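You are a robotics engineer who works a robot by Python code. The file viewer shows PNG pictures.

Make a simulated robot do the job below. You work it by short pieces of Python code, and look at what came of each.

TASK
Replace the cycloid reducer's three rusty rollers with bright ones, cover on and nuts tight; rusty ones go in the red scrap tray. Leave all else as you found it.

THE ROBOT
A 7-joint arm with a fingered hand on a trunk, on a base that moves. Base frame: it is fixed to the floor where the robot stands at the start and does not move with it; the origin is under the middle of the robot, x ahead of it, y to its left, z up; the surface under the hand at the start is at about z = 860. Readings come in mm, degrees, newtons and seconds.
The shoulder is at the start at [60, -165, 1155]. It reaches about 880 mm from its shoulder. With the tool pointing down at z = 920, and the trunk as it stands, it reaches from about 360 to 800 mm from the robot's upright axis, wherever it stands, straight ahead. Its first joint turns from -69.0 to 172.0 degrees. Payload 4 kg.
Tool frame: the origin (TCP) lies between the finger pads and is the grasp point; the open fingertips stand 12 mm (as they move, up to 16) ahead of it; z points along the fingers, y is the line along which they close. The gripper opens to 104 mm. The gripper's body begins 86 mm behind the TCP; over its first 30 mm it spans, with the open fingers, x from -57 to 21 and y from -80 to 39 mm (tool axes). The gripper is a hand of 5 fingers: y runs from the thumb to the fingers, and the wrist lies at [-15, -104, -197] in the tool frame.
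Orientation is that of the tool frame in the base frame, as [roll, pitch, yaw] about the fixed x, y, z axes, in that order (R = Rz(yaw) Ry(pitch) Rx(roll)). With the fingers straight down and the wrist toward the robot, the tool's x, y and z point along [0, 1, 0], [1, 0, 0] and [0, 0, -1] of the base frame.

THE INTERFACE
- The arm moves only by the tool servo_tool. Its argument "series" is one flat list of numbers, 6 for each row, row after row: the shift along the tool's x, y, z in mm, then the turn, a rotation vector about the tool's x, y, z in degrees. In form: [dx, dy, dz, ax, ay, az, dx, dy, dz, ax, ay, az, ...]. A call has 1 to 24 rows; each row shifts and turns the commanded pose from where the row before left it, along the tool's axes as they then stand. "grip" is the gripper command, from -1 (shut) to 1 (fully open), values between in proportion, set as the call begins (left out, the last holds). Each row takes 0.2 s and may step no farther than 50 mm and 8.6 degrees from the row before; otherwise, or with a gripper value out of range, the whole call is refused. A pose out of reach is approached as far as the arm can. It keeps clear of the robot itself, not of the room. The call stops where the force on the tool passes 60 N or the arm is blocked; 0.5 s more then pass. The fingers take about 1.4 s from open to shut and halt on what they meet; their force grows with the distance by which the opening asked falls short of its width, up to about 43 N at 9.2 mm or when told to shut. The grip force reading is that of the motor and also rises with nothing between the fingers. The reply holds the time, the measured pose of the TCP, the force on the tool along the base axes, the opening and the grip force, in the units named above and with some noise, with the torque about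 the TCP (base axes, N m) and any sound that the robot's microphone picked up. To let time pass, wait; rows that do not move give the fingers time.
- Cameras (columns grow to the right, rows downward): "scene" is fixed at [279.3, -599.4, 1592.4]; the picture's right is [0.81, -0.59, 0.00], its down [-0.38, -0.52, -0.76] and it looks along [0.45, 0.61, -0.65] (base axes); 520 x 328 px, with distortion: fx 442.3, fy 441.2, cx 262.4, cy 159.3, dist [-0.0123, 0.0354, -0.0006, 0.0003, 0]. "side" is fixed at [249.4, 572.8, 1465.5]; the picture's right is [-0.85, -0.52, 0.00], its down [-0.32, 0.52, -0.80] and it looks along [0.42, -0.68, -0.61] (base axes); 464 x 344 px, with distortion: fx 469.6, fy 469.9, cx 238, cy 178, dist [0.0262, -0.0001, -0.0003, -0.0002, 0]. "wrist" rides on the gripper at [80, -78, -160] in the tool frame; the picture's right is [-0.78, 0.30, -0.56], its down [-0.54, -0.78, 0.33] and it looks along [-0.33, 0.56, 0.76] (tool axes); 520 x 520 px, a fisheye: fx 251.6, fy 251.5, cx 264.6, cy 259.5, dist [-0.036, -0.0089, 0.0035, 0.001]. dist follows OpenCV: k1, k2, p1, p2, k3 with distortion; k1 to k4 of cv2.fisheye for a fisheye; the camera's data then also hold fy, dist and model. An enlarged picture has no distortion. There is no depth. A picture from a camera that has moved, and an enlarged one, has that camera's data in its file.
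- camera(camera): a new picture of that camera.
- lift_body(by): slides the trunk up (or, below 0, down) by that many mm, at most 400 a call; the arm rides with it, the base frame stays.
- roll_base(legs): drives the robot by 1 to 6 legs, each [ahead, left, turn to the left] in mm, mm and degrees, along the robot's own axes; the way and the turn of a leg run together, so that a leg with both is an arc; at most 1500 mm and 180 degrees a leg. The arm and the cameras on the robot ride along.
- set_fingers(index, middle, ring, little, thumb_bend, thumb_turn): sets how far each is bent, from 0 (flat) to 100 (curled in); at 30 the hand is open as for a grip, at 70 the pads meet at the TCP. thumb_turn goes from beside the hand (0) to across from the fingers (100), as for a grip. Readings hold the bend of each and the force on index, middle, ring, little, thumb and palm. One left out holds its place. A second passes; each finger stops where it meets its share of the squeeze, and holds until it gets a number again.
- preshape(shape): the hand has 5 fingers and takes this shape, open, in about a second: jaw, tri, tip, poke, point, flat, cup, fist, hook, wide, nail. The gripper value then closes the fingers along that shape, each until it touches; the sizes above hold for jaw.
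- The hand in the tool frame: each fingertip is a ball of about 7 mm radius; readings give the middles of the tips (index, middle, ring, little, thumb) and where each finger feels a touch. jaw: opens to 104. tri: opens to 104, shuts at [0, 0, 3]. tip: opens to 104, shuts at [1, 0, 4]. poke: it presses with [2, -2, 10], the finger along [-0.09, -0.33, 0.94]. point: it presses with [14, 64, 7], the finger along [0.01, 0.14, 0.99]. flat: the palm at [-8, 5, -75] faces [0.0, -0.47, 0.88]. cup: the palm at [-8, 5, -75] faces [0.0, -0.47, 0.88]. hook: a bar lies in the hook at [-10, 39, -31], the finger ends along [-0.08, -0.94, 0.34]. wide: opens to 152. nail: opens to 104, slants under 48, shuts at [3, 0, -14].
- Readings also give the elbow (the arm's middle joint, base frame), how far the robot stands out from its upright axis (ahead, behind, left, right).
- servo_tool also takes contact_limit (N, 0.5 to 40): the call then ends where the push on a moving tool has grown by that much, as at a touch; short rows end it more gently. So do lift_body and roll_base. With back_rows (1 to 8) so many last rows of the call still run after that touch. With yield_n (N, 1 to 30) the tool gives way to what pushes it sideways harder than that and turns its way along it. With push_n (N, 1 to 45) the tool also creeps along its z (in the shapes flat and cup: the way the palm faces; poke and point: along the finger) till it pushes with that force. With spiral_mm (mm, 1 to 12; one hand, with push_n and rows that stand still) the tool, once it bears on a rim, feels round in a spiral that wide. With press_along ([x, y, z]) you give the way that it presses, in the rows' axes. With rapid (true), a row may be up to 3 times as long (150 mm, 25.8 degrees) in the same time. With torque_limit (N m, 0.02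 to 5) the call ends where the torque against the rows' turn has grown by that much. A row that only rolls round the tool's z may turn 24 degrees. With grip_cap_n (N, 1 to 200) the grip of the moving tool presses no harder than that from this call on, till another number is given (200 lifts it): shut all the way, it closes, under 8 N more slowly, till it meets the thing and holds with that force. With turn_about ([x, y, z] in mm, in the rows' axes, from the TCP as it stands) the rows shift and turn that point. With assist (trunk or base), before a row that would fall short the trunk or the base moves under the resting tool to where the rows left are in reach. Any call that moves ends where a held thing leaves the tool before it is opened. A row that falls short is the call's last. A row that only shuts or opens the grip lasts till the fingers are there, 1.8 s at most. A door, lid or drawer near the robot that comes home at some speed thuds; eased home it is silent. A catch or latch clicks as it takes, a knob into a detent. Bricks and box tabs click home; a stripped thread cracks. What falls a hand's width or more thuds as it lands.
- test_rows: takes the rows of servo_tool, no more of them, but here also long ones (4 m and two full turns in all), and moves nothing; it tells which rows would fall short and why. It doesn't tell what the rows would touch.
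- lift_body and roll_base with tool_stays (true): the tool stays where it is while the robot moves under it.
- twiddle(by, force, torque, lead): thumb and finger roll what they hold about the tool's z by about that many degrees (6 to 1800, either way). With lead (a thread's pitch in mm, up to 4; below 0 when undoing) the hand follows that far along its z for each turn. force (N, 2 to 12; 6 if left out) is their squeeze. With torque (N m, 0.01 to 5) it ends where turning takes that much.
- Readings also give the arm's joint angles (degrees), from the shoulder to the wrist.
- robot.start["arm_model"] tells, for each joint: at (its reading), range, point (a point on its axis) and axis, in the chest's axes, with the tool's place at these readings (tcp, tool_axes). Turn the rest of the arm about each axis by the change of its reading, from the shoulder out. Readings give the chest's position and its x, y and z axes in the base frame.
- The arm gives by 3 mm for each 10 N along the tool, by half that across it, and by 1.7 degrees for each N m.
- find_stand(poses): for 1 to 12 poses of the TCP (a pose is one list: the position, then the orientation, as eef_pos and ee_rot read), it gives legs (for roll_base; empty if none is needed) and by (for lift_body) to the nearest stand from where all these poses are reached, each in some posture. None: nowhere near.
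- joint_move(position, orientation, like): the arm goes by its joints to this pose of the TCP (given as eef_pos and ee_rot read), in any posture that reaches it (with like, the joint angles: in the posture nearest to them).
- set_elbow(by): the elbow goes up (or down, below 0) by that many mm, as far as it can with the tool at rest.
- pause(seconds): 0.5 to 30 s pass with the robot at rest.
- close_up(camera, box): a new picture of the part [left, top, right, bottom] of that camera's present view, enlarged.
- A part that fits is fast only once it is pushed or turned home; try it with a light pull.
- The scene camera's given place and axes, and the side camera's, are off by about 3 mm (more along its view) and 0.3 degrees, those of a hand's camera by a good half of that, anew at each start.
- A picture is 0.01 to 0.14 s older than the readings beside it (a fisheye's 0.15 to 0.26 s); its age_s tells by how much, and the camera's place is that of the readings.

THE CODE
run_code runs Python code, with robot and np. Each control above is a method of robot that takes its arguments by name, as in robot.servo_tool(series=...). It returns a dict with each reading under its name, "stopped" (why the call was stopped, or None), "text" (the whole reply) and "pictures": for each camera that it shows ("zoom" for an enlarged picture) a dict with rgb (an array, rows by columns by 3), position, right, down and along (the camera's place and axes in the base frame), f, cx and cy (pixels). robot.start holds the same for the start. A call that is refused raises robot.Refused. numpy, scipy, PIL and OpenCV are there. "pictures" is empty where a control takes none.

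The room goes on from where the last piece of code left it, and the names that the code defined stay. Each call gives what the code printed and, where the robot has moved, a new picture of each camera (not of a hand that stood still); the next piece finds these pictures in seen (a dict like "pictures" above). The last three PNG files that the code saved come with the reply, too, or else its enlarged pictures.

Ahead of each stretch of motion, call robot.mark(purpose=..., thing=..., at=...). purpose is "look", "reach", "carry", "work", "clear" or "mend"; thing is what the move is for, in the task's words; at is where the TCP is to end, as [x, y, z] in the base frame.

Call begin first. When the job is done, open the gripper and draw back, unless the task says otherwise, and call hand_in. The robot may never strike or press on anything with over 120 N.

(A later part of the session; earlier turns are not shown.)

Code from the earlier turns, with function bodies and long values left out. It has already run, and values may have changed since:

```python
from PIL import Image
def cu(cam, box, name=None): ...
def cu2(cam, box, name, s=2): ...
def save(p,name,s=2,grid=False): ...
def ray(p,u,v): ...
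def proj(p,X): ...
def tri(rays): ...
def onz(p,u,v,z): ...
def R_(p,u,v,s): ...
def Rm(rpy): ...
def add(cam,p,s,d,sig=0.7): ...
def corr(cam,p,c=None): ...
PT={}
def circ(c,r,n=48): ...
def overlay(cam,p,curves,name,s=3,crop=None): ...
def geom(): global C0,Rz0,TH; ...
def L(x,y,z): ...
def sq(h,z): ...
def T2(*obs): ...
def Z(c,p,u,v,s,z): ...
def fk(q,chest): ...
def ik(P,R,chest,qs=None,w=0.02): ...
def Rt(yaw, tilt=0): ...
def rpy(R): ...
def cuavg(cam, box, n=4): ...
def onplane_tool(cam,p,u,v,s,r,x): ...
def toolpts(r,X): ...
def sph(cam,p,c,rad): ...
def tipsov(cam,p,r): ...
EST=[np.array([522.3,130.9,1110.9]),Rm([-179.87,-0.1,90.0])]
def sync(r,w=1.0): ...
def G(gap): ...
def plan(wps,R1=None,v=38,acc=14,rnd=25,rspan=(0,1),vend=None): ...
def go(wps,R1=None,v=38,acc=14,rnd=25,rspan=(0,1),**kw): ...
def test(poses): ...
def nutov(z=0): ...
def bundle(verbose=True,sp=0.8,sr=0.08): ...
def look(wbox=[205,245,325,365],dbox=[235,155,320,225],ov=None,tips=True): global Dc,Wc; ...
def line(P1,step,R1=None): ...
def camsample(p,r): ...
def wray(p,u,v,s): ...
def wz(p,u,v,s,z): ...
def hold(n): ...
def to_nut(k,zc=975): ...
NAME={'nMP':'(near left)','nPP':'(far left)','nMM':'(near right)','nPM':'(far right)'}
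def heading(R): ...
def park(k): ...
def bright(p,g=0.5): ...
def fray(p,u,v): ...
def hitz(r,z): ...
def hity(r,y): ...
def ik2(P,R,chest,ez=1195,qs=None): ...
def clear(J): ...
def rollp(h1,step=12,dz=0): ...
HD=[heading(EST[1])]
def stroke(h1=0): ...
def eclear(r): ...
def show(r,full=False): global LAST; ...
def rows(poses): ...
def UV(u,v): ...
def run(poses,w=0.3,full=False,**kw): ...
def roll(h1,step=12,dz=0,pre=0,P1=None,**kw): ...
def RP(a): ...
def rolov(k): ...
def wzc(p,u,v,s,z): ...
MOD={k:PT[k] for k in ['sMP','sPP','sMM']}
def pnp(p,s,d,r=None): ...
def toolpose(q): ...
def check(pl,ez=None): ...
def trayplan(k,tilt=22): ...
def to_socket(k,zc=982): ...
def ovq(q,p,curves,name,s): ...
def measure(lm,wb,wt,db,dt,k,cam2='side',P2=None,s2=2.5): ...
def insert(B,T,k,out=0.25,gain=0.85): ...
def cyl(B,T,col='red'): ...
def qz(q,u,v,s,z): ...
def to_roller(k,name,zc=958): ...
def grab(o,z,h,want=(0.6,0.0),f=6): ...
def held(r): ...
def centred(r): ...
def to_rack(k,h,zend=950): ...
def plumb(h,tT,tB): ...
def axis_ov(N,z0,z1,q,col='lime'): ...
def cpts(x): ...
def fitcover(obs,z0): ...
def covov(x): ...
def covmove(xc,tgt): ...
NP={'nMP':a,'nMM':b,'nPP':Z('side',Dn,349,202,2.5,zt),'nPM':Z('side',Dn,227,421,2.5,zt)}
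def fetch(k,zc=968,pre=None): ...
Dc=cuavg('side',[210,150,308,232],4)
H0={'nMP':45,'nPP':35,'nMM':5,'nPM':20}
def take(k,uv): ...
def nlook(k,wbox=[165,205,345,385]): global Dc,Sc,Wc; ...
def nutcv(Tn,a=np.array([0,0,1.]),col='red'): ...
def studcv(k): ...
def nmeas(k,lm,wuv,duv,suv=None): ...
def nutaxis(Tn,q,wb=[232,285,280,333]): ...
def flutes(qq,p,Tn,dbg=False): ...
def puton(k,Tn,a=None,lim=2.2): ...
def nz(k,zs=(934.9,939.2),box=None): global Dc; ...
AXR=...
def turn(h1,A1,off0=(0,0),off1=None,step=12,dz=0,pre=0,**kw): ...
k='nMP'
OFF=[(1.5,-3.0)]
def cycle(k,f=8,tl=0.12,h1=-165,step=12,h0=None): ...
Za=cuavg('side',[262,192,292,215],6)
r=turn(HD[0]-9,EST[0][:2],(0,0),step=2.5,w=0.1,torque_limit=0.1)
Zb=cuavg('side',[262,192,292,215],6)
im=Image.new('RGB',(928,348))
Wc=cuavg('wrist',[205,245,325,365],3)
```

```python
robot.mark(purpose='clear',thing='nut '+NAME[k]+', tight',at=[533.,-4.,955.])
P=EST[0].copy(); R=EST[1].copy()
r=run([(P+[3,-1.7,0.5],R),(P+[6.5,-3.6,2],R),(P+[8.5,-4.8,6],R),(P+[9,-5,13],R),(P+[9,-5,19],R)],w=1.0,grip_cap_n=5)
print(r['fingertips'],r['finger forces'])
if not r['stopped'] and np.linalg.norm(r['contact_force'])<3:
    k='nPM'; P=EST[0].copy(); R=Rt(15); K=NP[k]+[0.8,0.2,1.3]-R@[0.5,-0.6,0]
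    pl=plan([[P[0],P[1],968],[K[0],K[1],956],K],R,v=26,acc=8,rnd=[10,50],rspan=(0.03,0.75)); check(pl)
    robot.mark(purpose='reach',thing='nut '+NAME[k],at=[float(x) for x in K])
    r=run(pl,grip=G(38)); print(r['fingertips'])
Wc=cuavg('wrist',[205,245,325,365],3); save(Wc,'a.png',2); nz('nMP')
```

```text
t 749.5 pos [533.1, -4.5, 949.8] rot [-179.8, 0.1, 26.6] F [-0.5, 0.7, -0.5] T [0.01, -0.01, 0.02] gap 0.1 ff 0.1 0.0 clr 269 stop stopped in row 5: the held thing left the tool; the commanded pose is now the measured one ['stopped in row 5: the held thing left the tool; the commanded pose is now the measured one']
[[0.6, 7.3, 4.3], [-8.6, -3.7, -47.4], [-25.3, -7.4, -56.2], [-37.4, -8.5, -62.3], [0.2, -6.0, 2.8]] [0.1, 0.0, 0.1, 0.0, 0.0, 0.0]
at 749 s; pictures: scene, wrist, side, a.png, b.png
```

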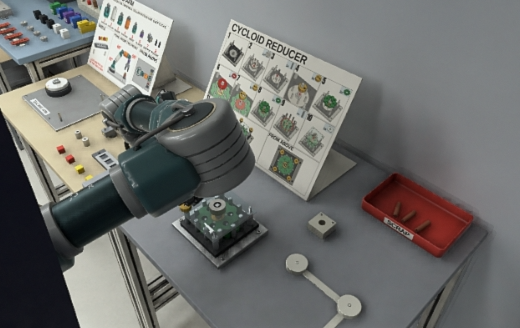

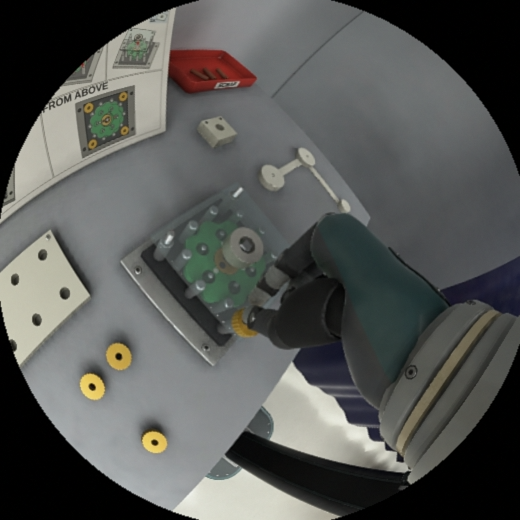

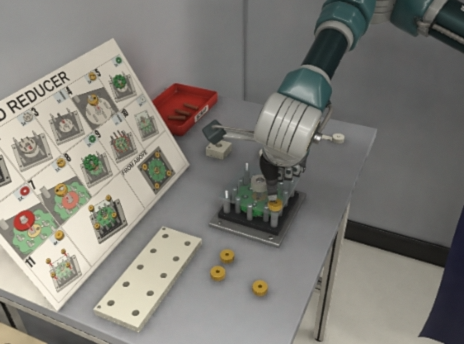

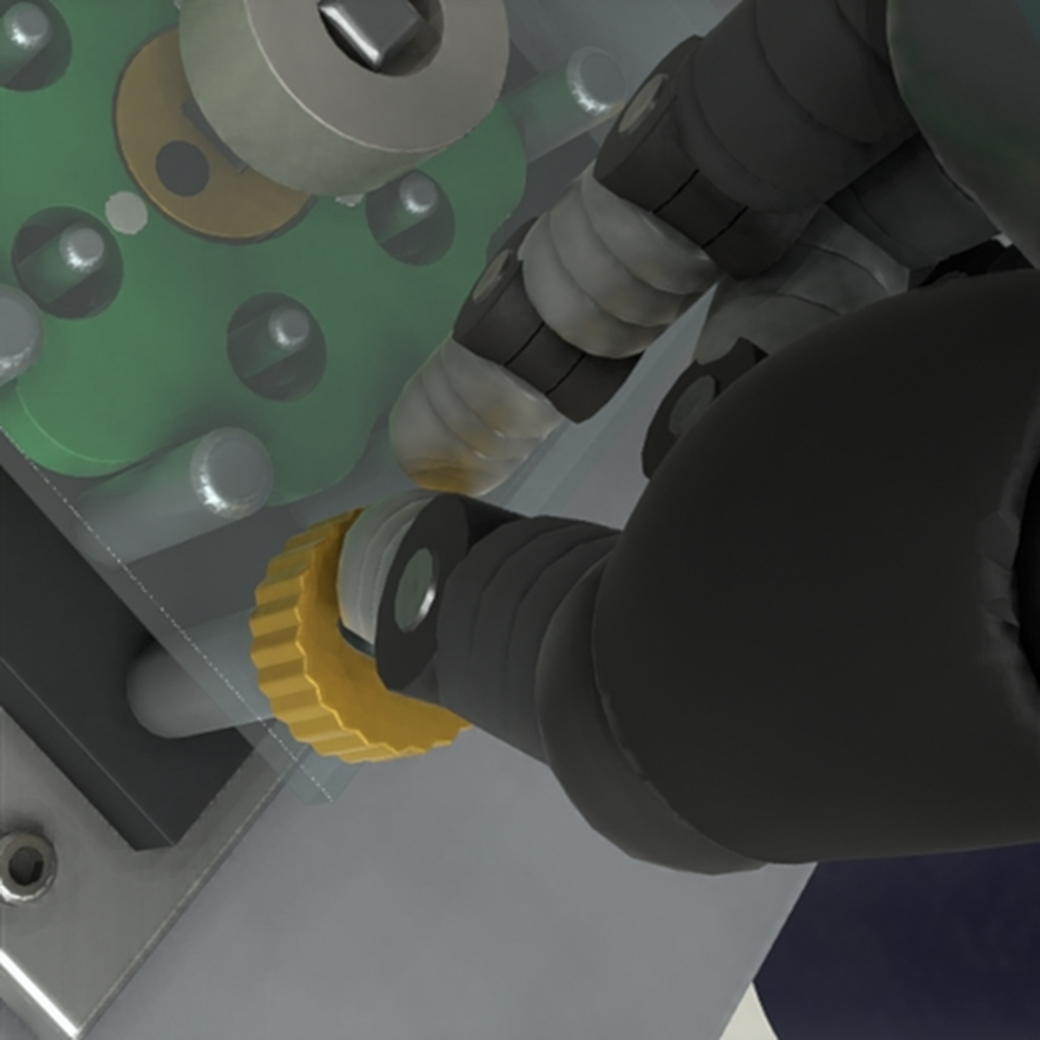

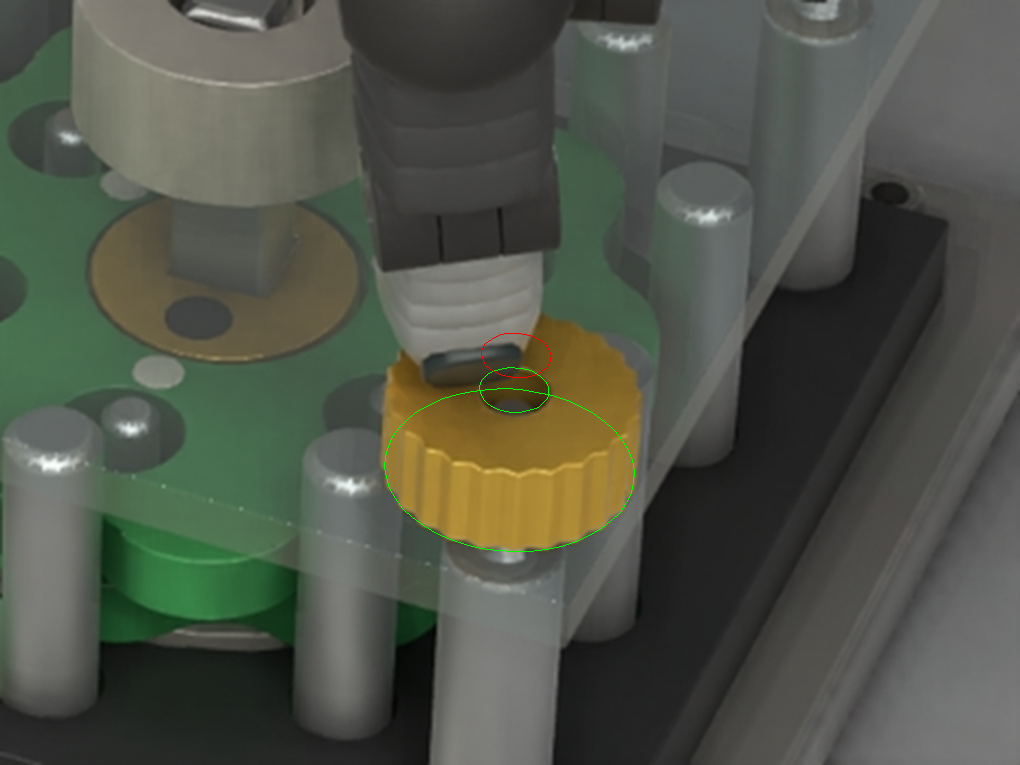

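```python
def fetch(k,dl=(0.8,0.2)):
    P=EST[0].copy(); R=Rt(15); K=NP[k]+[dl[0],dl[1],1.3]-R@[0.5,-0.6,0]
    pl=plan([[P[0],P[1],968],[K[0],K[1],956],K],R,v=26,acc=8,rnd=[12,50],rspan=(0.05,0.75)); check(pl)
    robot.mark(purpose='reach',thing='nut '+NAME[k],at=[float(x) for x in K])
    r=run(pl,grip=G(36)); print(r['fingertips'][0],r['fingertips'][4])
    global Wc; Wc=cuavg('wrist',[205,245,325,365],3); save(Wc,'a.png',2); return r
Zc=cuavg('side',[262,192,292,215],6)
im=Image.new('RGB',(928,348)); im.paste(Image.fromarray(Zb['rgb']),(0,0)); im.paste(Image.fromarray(Zc['rgb']),(464,0)); im.resize((1624,609),Image.LANCZOS).save('b.png')
k='nPM'; r=fetch(k)
```

```text
19 rows; clearance [268, 266, 270, 275, 278, 279, 280, 289, 294, 294, 294] max err 0.0 [ 108.    2. -123.  109. -126.   58.  -71.]
t 753.6 pos [554.1, 140.6, 873.2] rot [-179.8, 0.2, 104.7] F [-1.2, -0.2, 0.5] T [-0.01, 0.02, -0.03] gap 38.3 ff 0.1 0.0 clr 287 stop None []
[0.3, 24.7, 3.9] [-0.5, -25.8, 2.2]
at 754 s; pictures: scene, wrist, side, b.png, a.png
```

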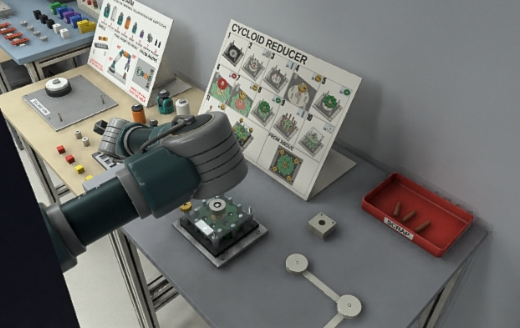

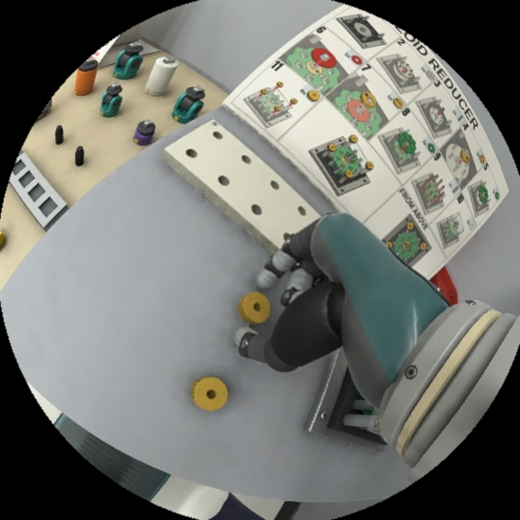

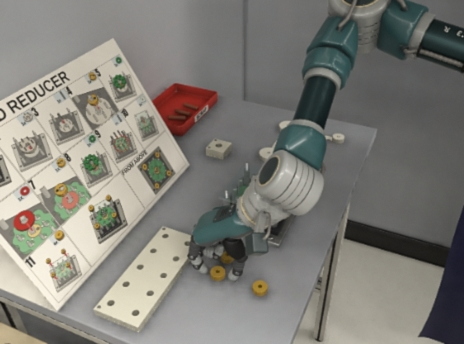

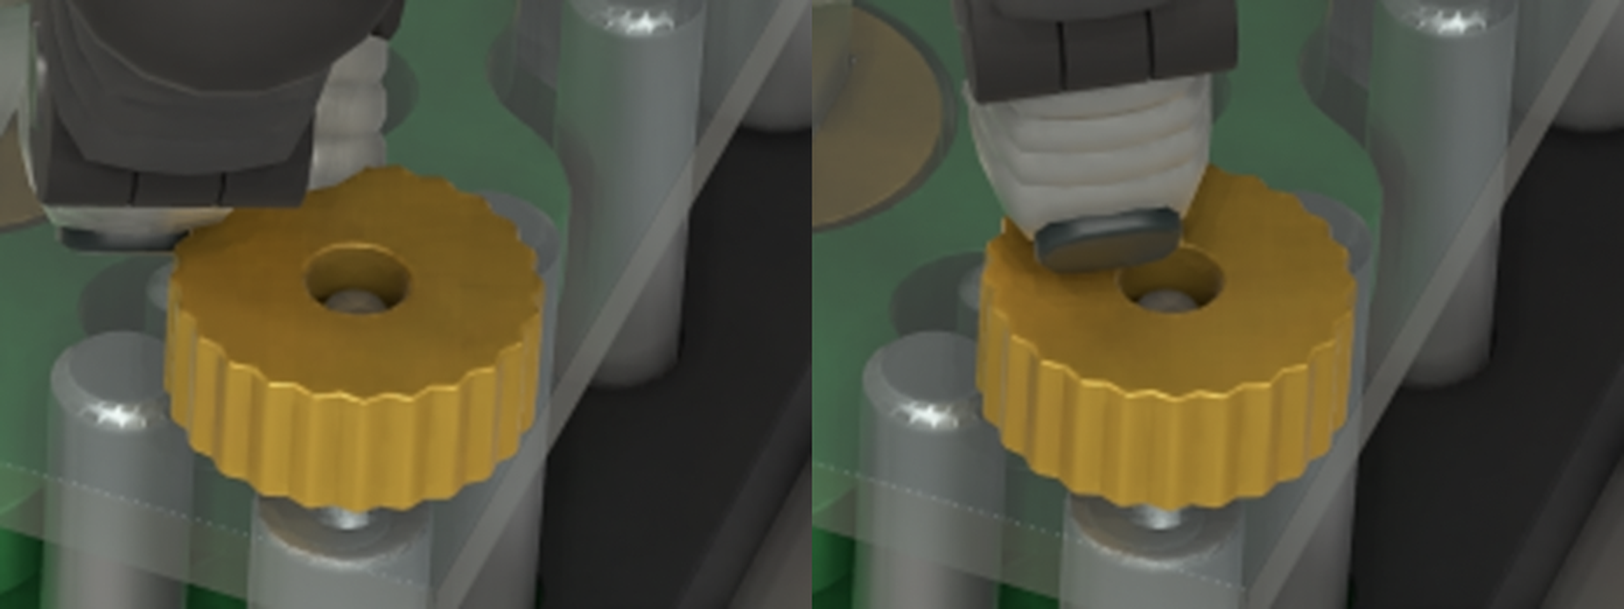

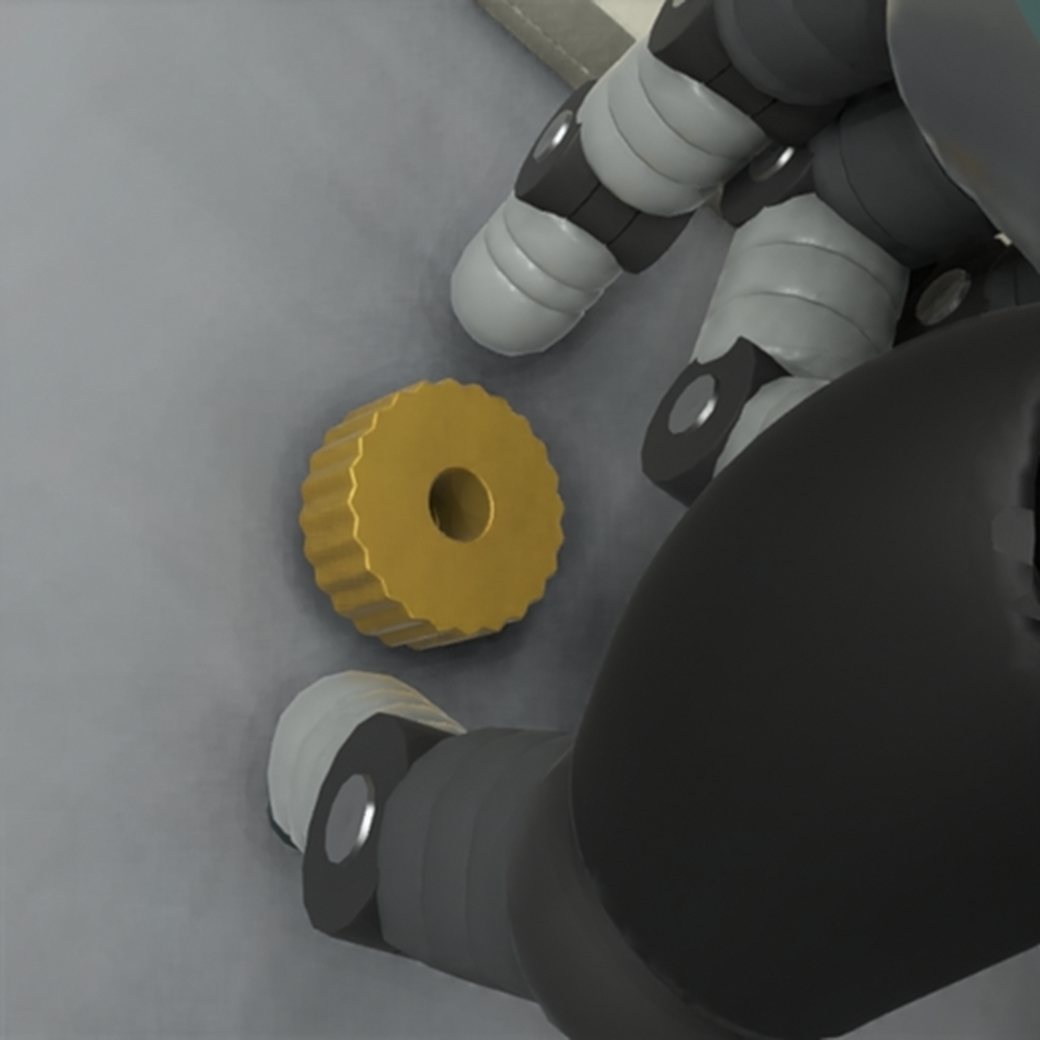

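```python
r=take(k,(462,505)); nlook(k,[120,205,330,415])
```

```text
nut in tool [ 0.07 -0.37  0.6 ]
t 755.5 pos [554.3, 140.4, 873.5] rot [-179.9, 0.2, 104.7] F [0.3, -0.5, -0.2] T [-0.01, -0.01, -0.01] gap 17.8 ff 6.9 6.7 clr 287 stop None []
[0.8, 14.2, 3.8] [0.0, -17.8, 2.8] [[1.1, 10.2, 3.5], None, None, None, [1.6, -12.9, 3.1]]
17 rows; clearance [285, 280, 270, 243, 209, 173, 137, 113, 114, 114] max err 0.0 [ 104.   48. -110.  115. -117.   54. -122.]
t 759.3 pos [630.0, -79.7, 950.6] rot [-180.0, -0.3, 109.8] F [-0.2, 0.0, -1.3] T [-0.02, 0.01, -0.04] gap 18.3 ff 6.6 6.7 clr 120 stop None []
[0.8, 14.2, 3.8] [0.0, -17.8, 2.8] [[0.4, 10.1, 4.2], None, None, None, [0.5, -12.3, 3.2]]
at 759 s; pictures: scene, wrist, side, a.png, b.png, c.png
```

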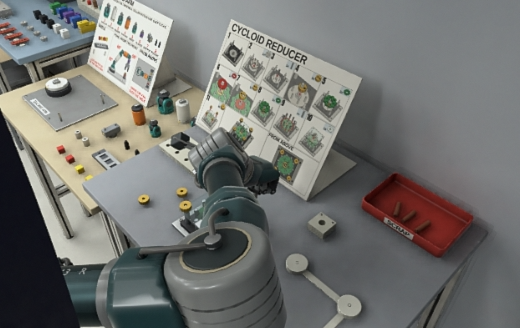

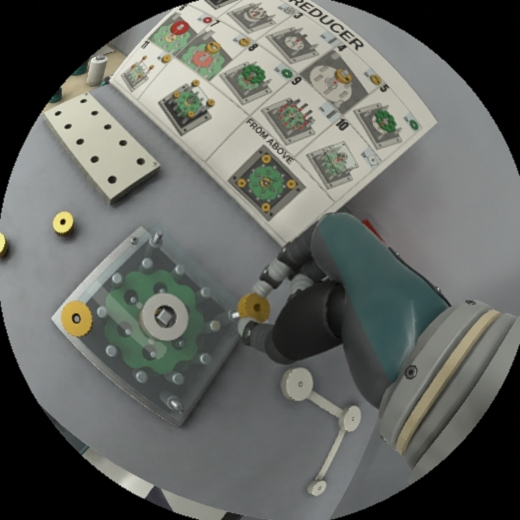

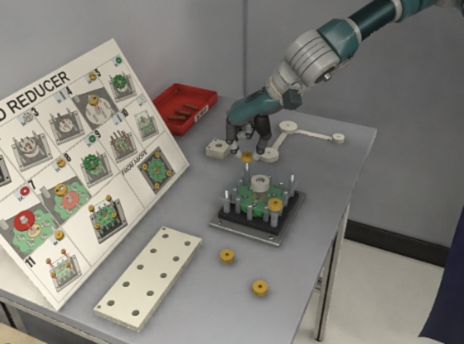

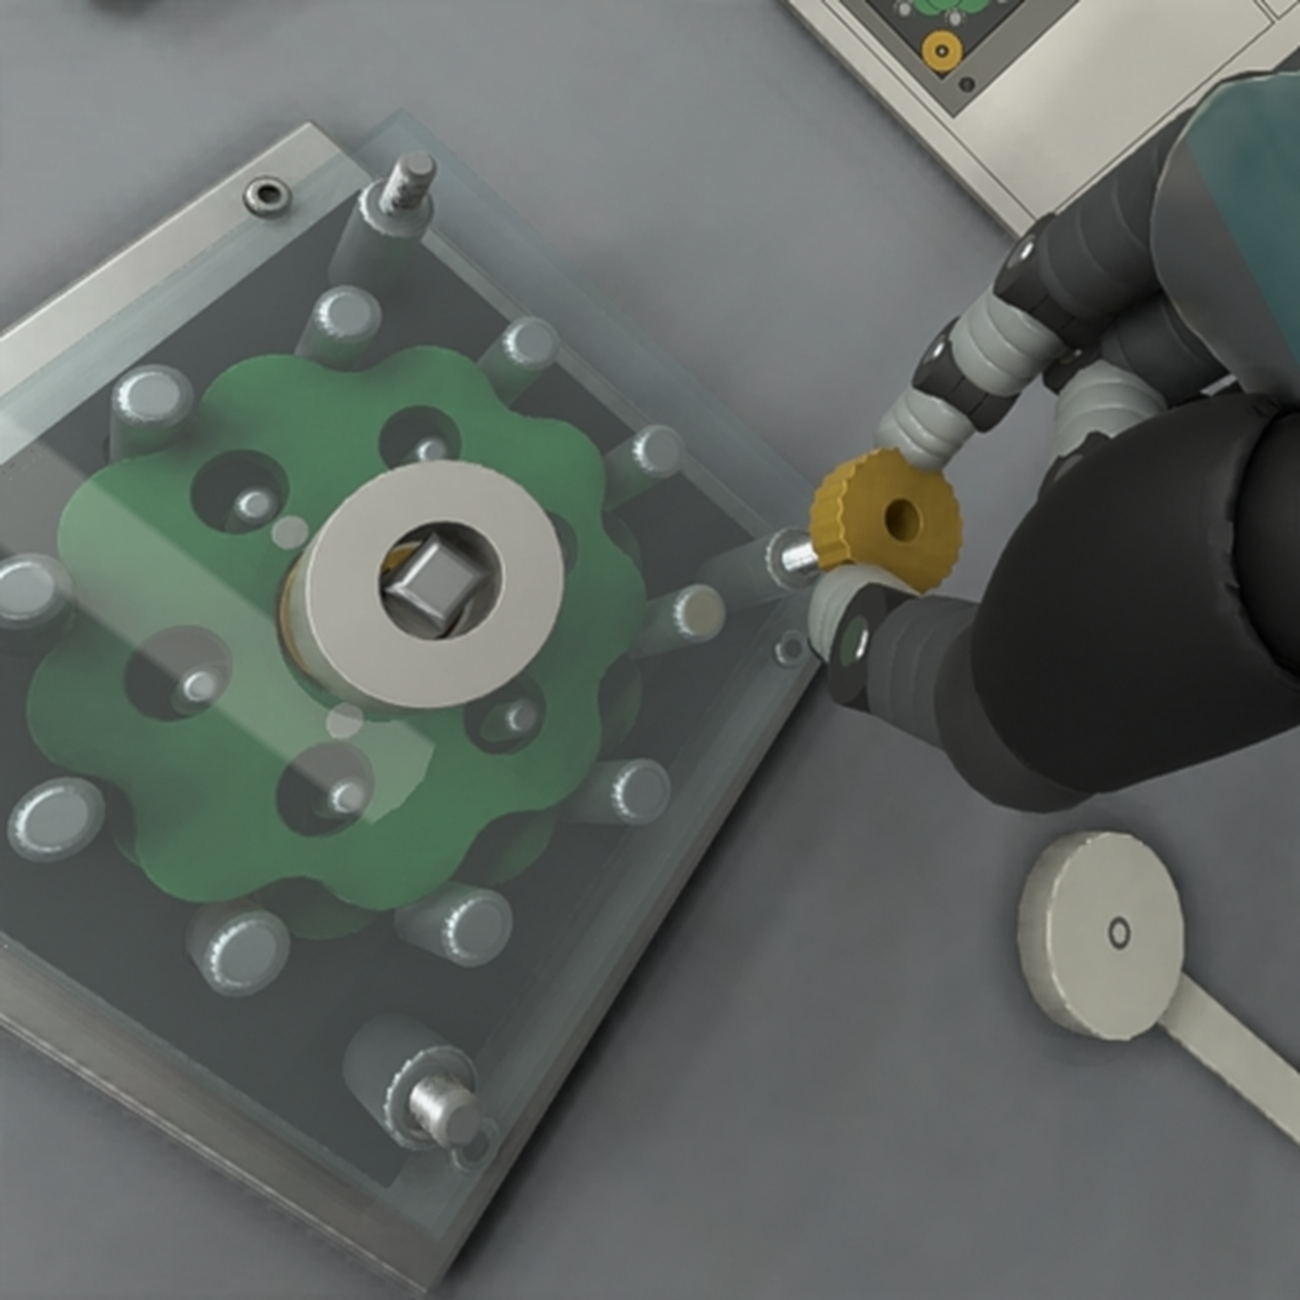

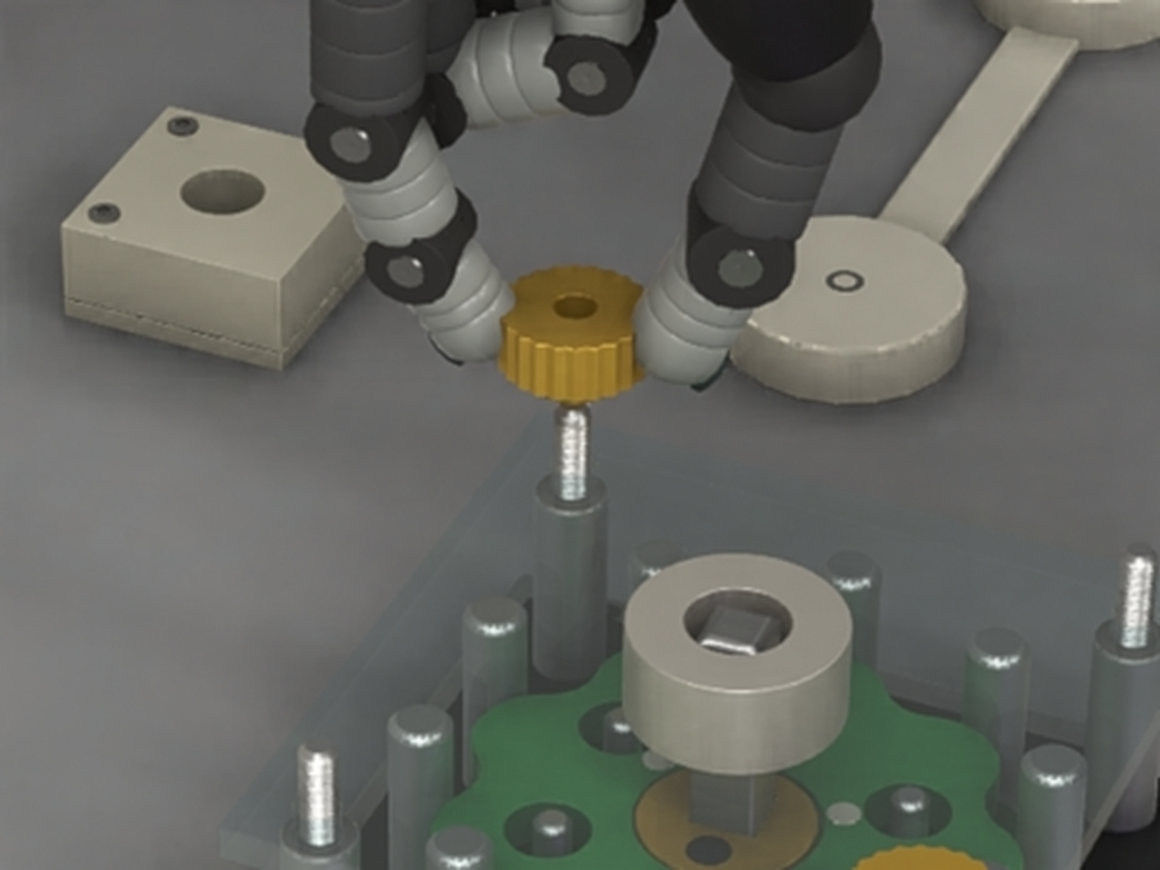

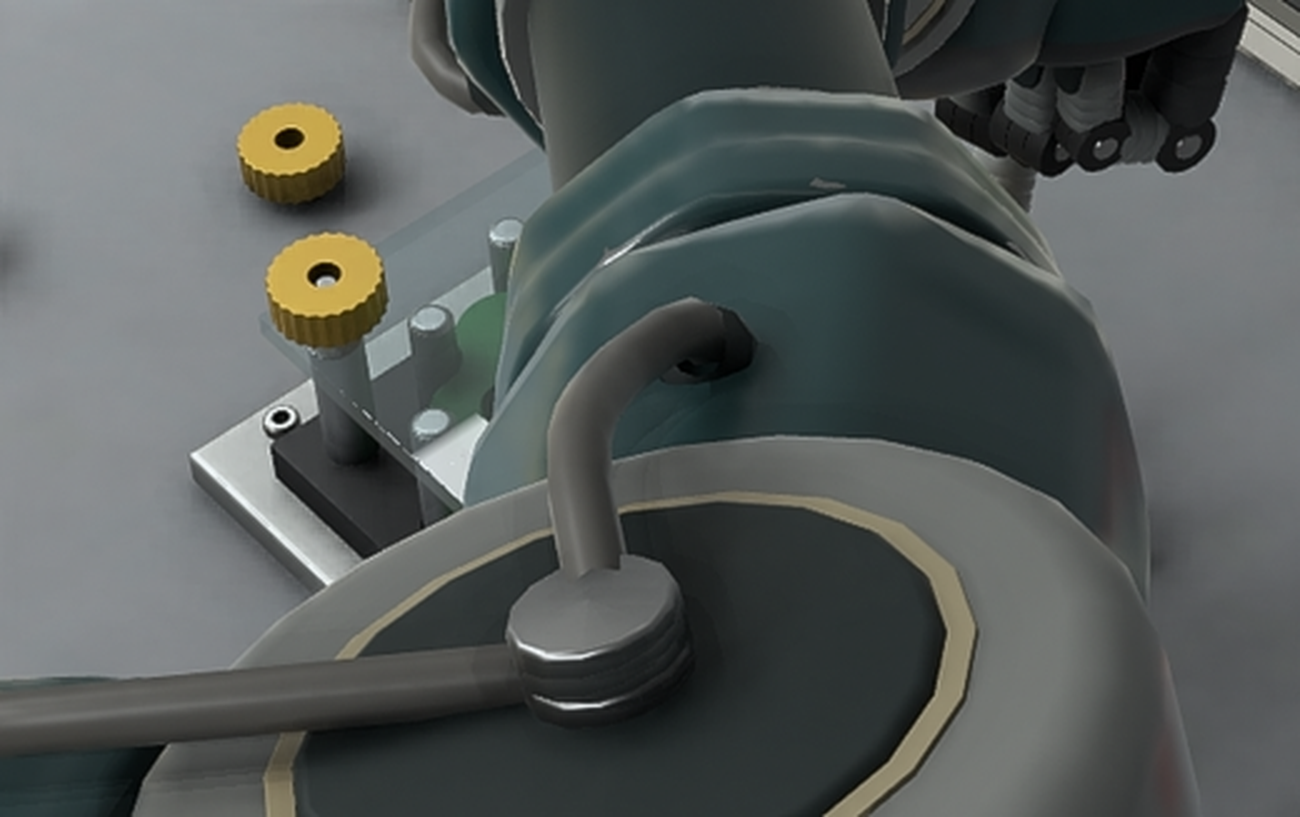

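```python
MOD['pPM_']=np.r_[MOD['tPM'][:2],915.]
lm={'sPP':(268,193),'tPP':(418,165),'r54':(349,312),'r18':(533,341),'r90':(152,396),'r-18':(662,447),'r-54':(702,611),'r-90':(643,792),'r-126':(479,928),'r-162':(245,952),'r162':(54,821),'tMM':(461,1124),'pPM_':(794,558)}
Tn,tn=nmeas(k,lm,(903,519),(575,306))
Image.open('a.png').crop((700,400,1060,680)).resize((1080,840),Image.LANCZOS).save('c.png')
q=pnp(Wc,2.5,lm); an=nutaxis(Tn,q)
```

```text
pnp [ 0.74 -0.4  -0.22 -0.07  0.04  0.1 ] res [ 0.6  0.4  0.2 -1.7 -0.1 -0.   0.4 -0.2 -0.7 -0.2 -1.   1.9 -0.2  1.1 -0.2 -0.7 -0.5 -0.1  0.2  0.2  0.4 -0.6  0.3  0.3  0.3  0.2]
nut top [628.74 -80.06 950.87] [0.72 0.72] off [ 0.65 -0.36] in tool [ 0.6  -1.65  0.16] tool [630.5  -80.07 951.04] EST [630.12 -79.93 950.74]
pnp [ 0.74 -0.4  -0.22 -0.07  0.04  0.1 ] res [ 0.6  0.4  0.2 -1.7 -0.1 -0.   0.4 -0.2 -0.7 -0.2 -1.   1.9 -0.2  1.1 -0.2 -0.7 -0.5 -0.1  0.2  0.2  0.4 -0.6  0.3  0.3  0.3  0.2]
wrist [-0.45 -0.89  0.  ] -1.75 13.649888 side [-0.86 -0.5   0.  ] 0.25 0.42871255
lean deg [-2.01  2.97]
at 759 s; pictures: c.png, a.png, b.png
```

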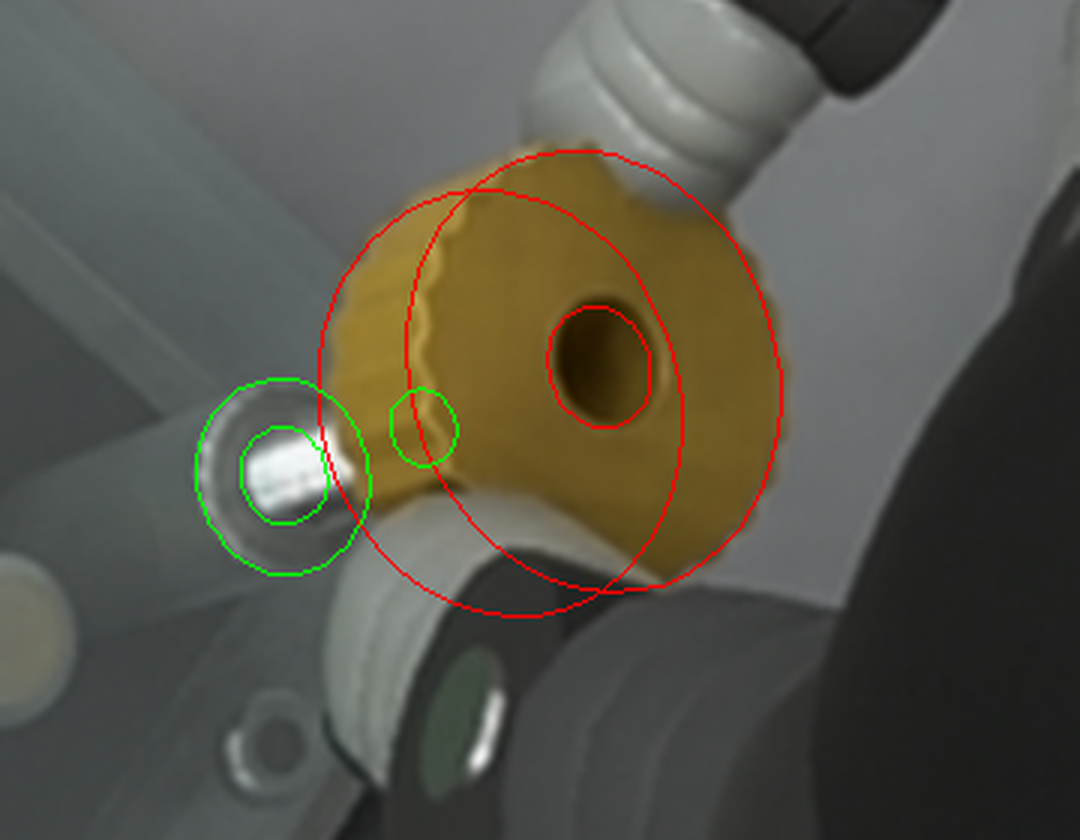

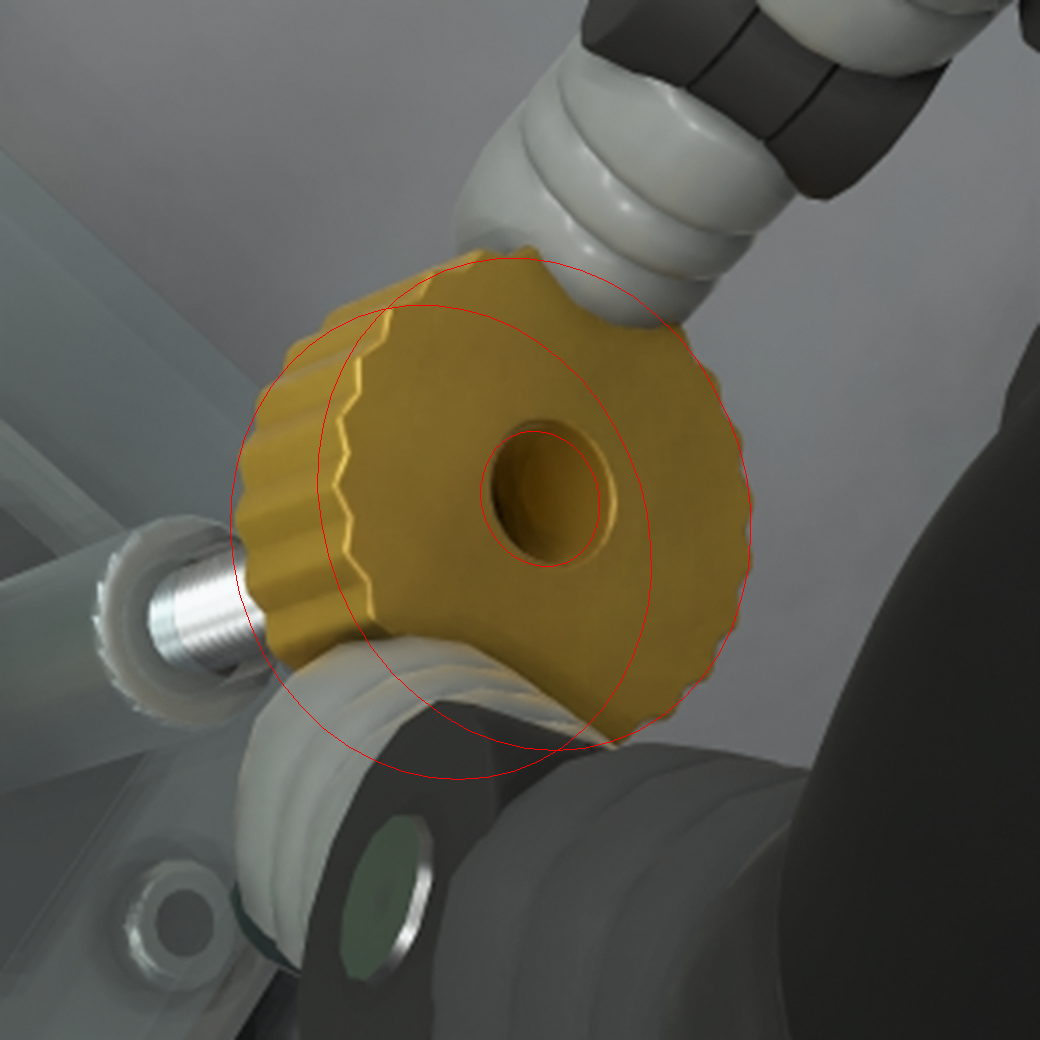

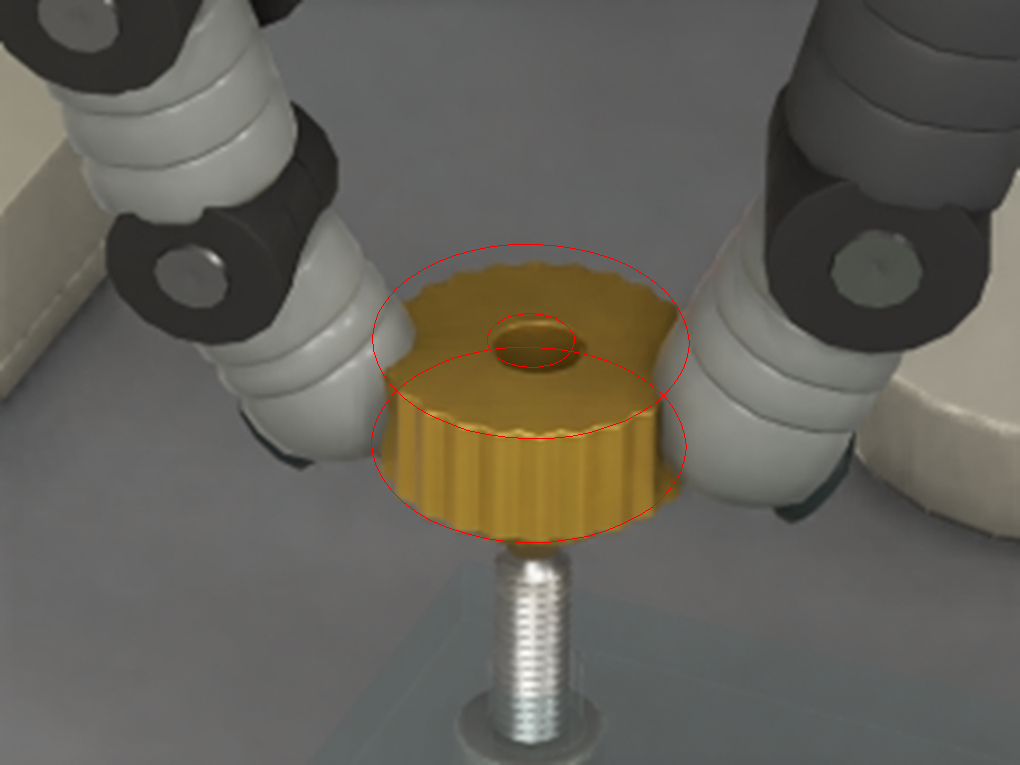

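```python
qd=corr('side',Dc); S=MOD['tPM']
for z in (950,951,952): print(z,(qz(q,903,519,2.5,z)-S)[:2],(qz(qd,575,306,2.5,z)-S)[:2])
print('post seen from side',(qz(qd,571,494,2.5,915)-S)[:2],'wrist',(qz(q,794,558,2.5,915)-S)[:2], 'model nut',PT['nPM']-S)
```

```text
950 [ 2.02 -0.65] [ 0.41 -1.1 ]
951 [ 1.41 -0.35] [-0.32  0.17]
952 [ 0.8  -0.04] [-1.06  1.43]
post seen from side [-0.28  0.52] wrist [-0.06  0.19] model nut [-0.16  0.1   2.37]
at 759 s; pictures: none, as the robot has not moved
```

```python
Tn=np.r_[S[:2]+[0.15,-0.1],951.0]
r=puton(k,Tn); nz(k); Wc=cuavg('wrist',[205,245,325,365],3); save(Wc,'a.png',2)
```

```text
t 762.7 pos [630.9, -79.6, 939.2] rot [-180.0, -0.3, 109.8] F [-1.0, 0.5, -0.4] T [0.0, -0.01, -0.03] gap 17.6 ff 6.8 7.8 clr 122 stop stopped in row 13: the force on the tool changed by as much as was asked; the commanded pose now lies on the row's line, as far along as the tool got []
nut top should be 939.46 [0.2, 13.7, 3.8] [1.4, -16.6, 2.6]
at 763 s; pictures: scene, wrist, side, b.png, a.png
```

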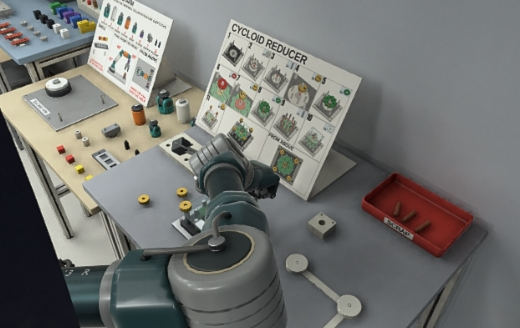

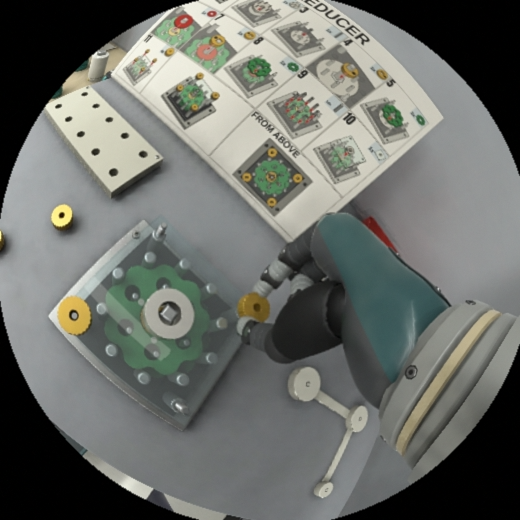

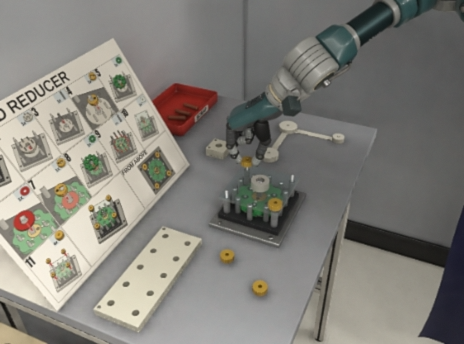

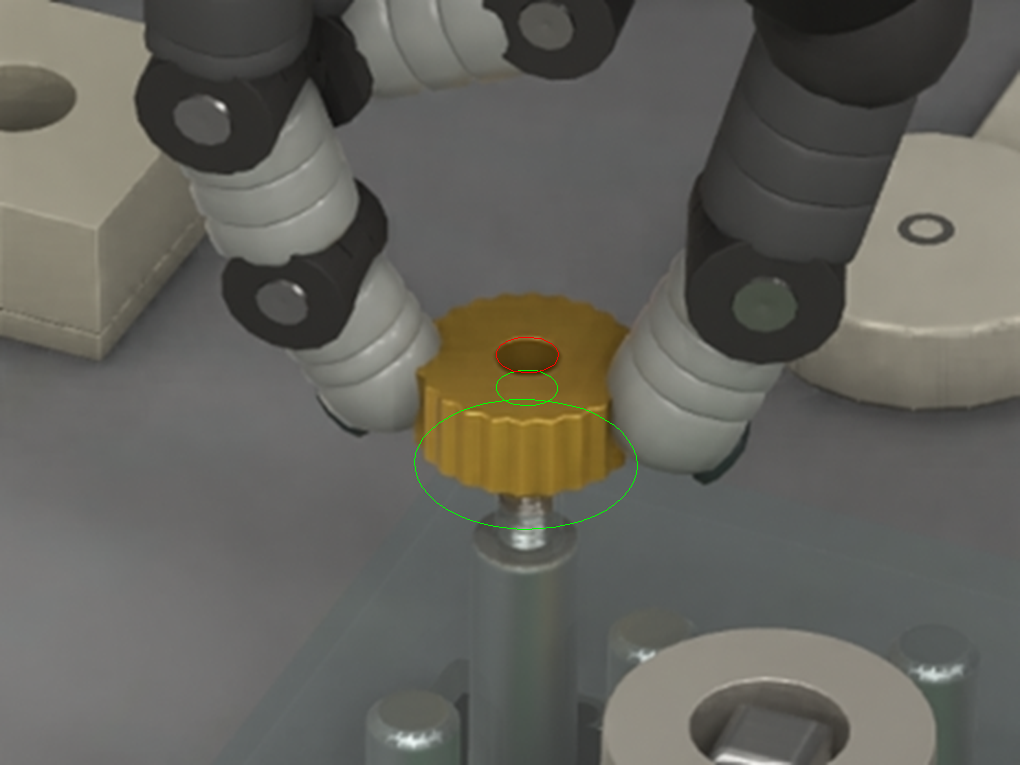

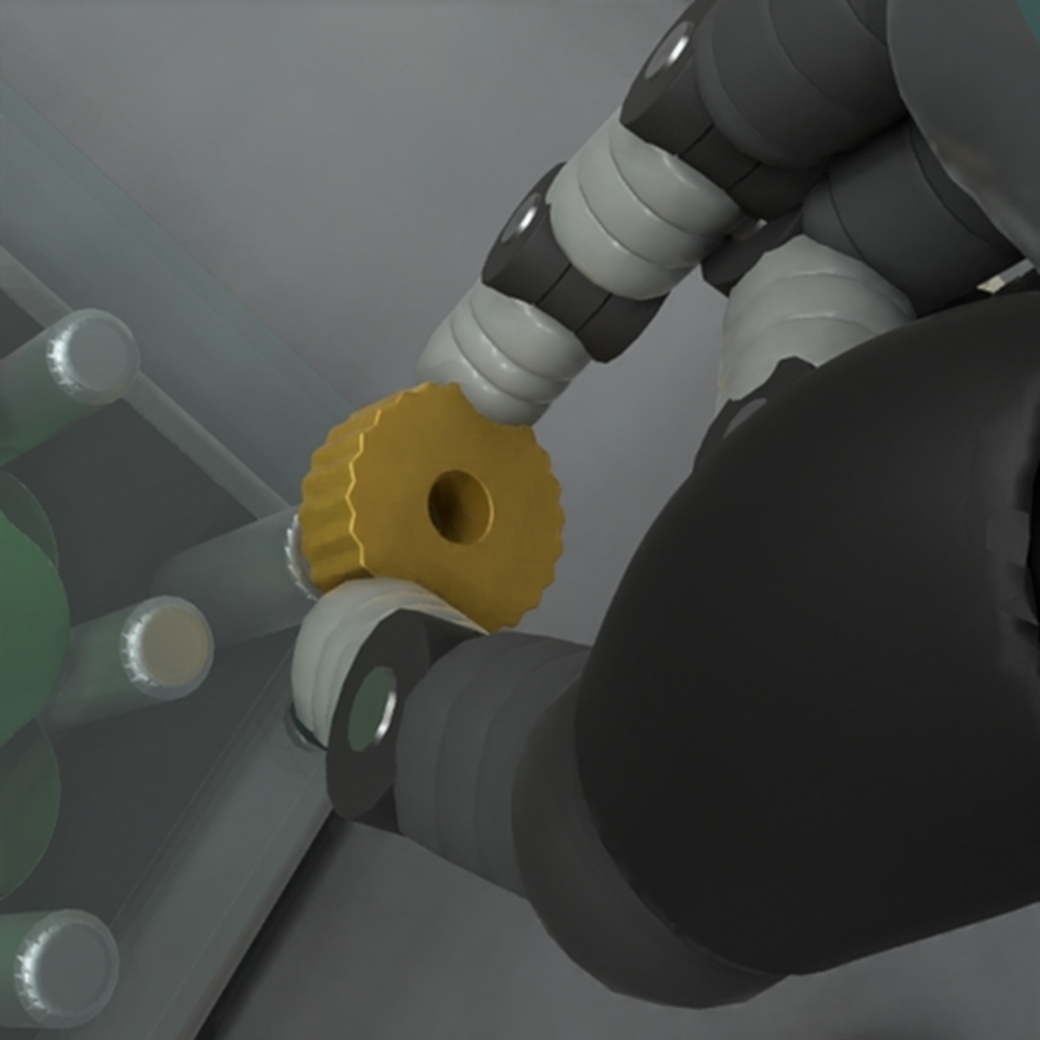

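```python
HD[0]=heading(EST[1]); print(HD,EST[0])
robot.mark(purpose='work',thing='screw on nut '+NAME[k],at=[float(AXR[k][0]),float(AXR[k][1]),935.0])
OFF[0]=(0.4,-1.2)
r=turn(-165,AXR[k],OFF[0],dz=-0.5,w=0.1,torque_limit=0.12)
if not r['stopped']: r=cycle(k)
print(EST[0],r['fingertips'][0],r['fingertips'][4])
nz(k); Wc=cuavg('wrist',[205,245,325,365],3); save(Wc,'a.png',2)
```

```text
[np.float64(19.94000003838186)] [630.16 -79.78 939.2 ]
t 766.5 pos [629.5, -80.2, 939.0] rot [179.7, -0.4, -75.1] F [-0.2, -3.8, 1.6] T [-0.02, 0.02, 0.02] gap 17.6 ff 8.3 6.7 clr 264 stop None []
t 770.8 pos [630.9, -78.4, 940.0] rot [179.9, 0.0, 110.6] F [-0.2, -0.2, -0.7] T [-0.04, 0.04, 0.03] gap 32.7 ff 0.1 0.0 clr 130 stop None []
t 772.1 pos [631.0, -78.7, 939.6] rot [179.9, -0.2, 110.2] F [0.5, -1.1, 0.3] T [0.01, -0.02, 0.0] gap 17.9 ff 5.0 5.2 clr 129 stop None []
t 775.8 pos [630.4, -79.3, 938.9] rot [179.6, -0.1, -74.9] F [0.0, -2.3, 1.4] T [-0.03, 0.04, -0.01] gap 18.5 ff 7.9 7.2 clr 263 stop None []
[629.33 -79.43 938.47] [1.7, 15.0, 4.0] [0.9, -16.5, 3.0]
at 776 s; pictures: scene, wrist, side, b.png, a.png
```

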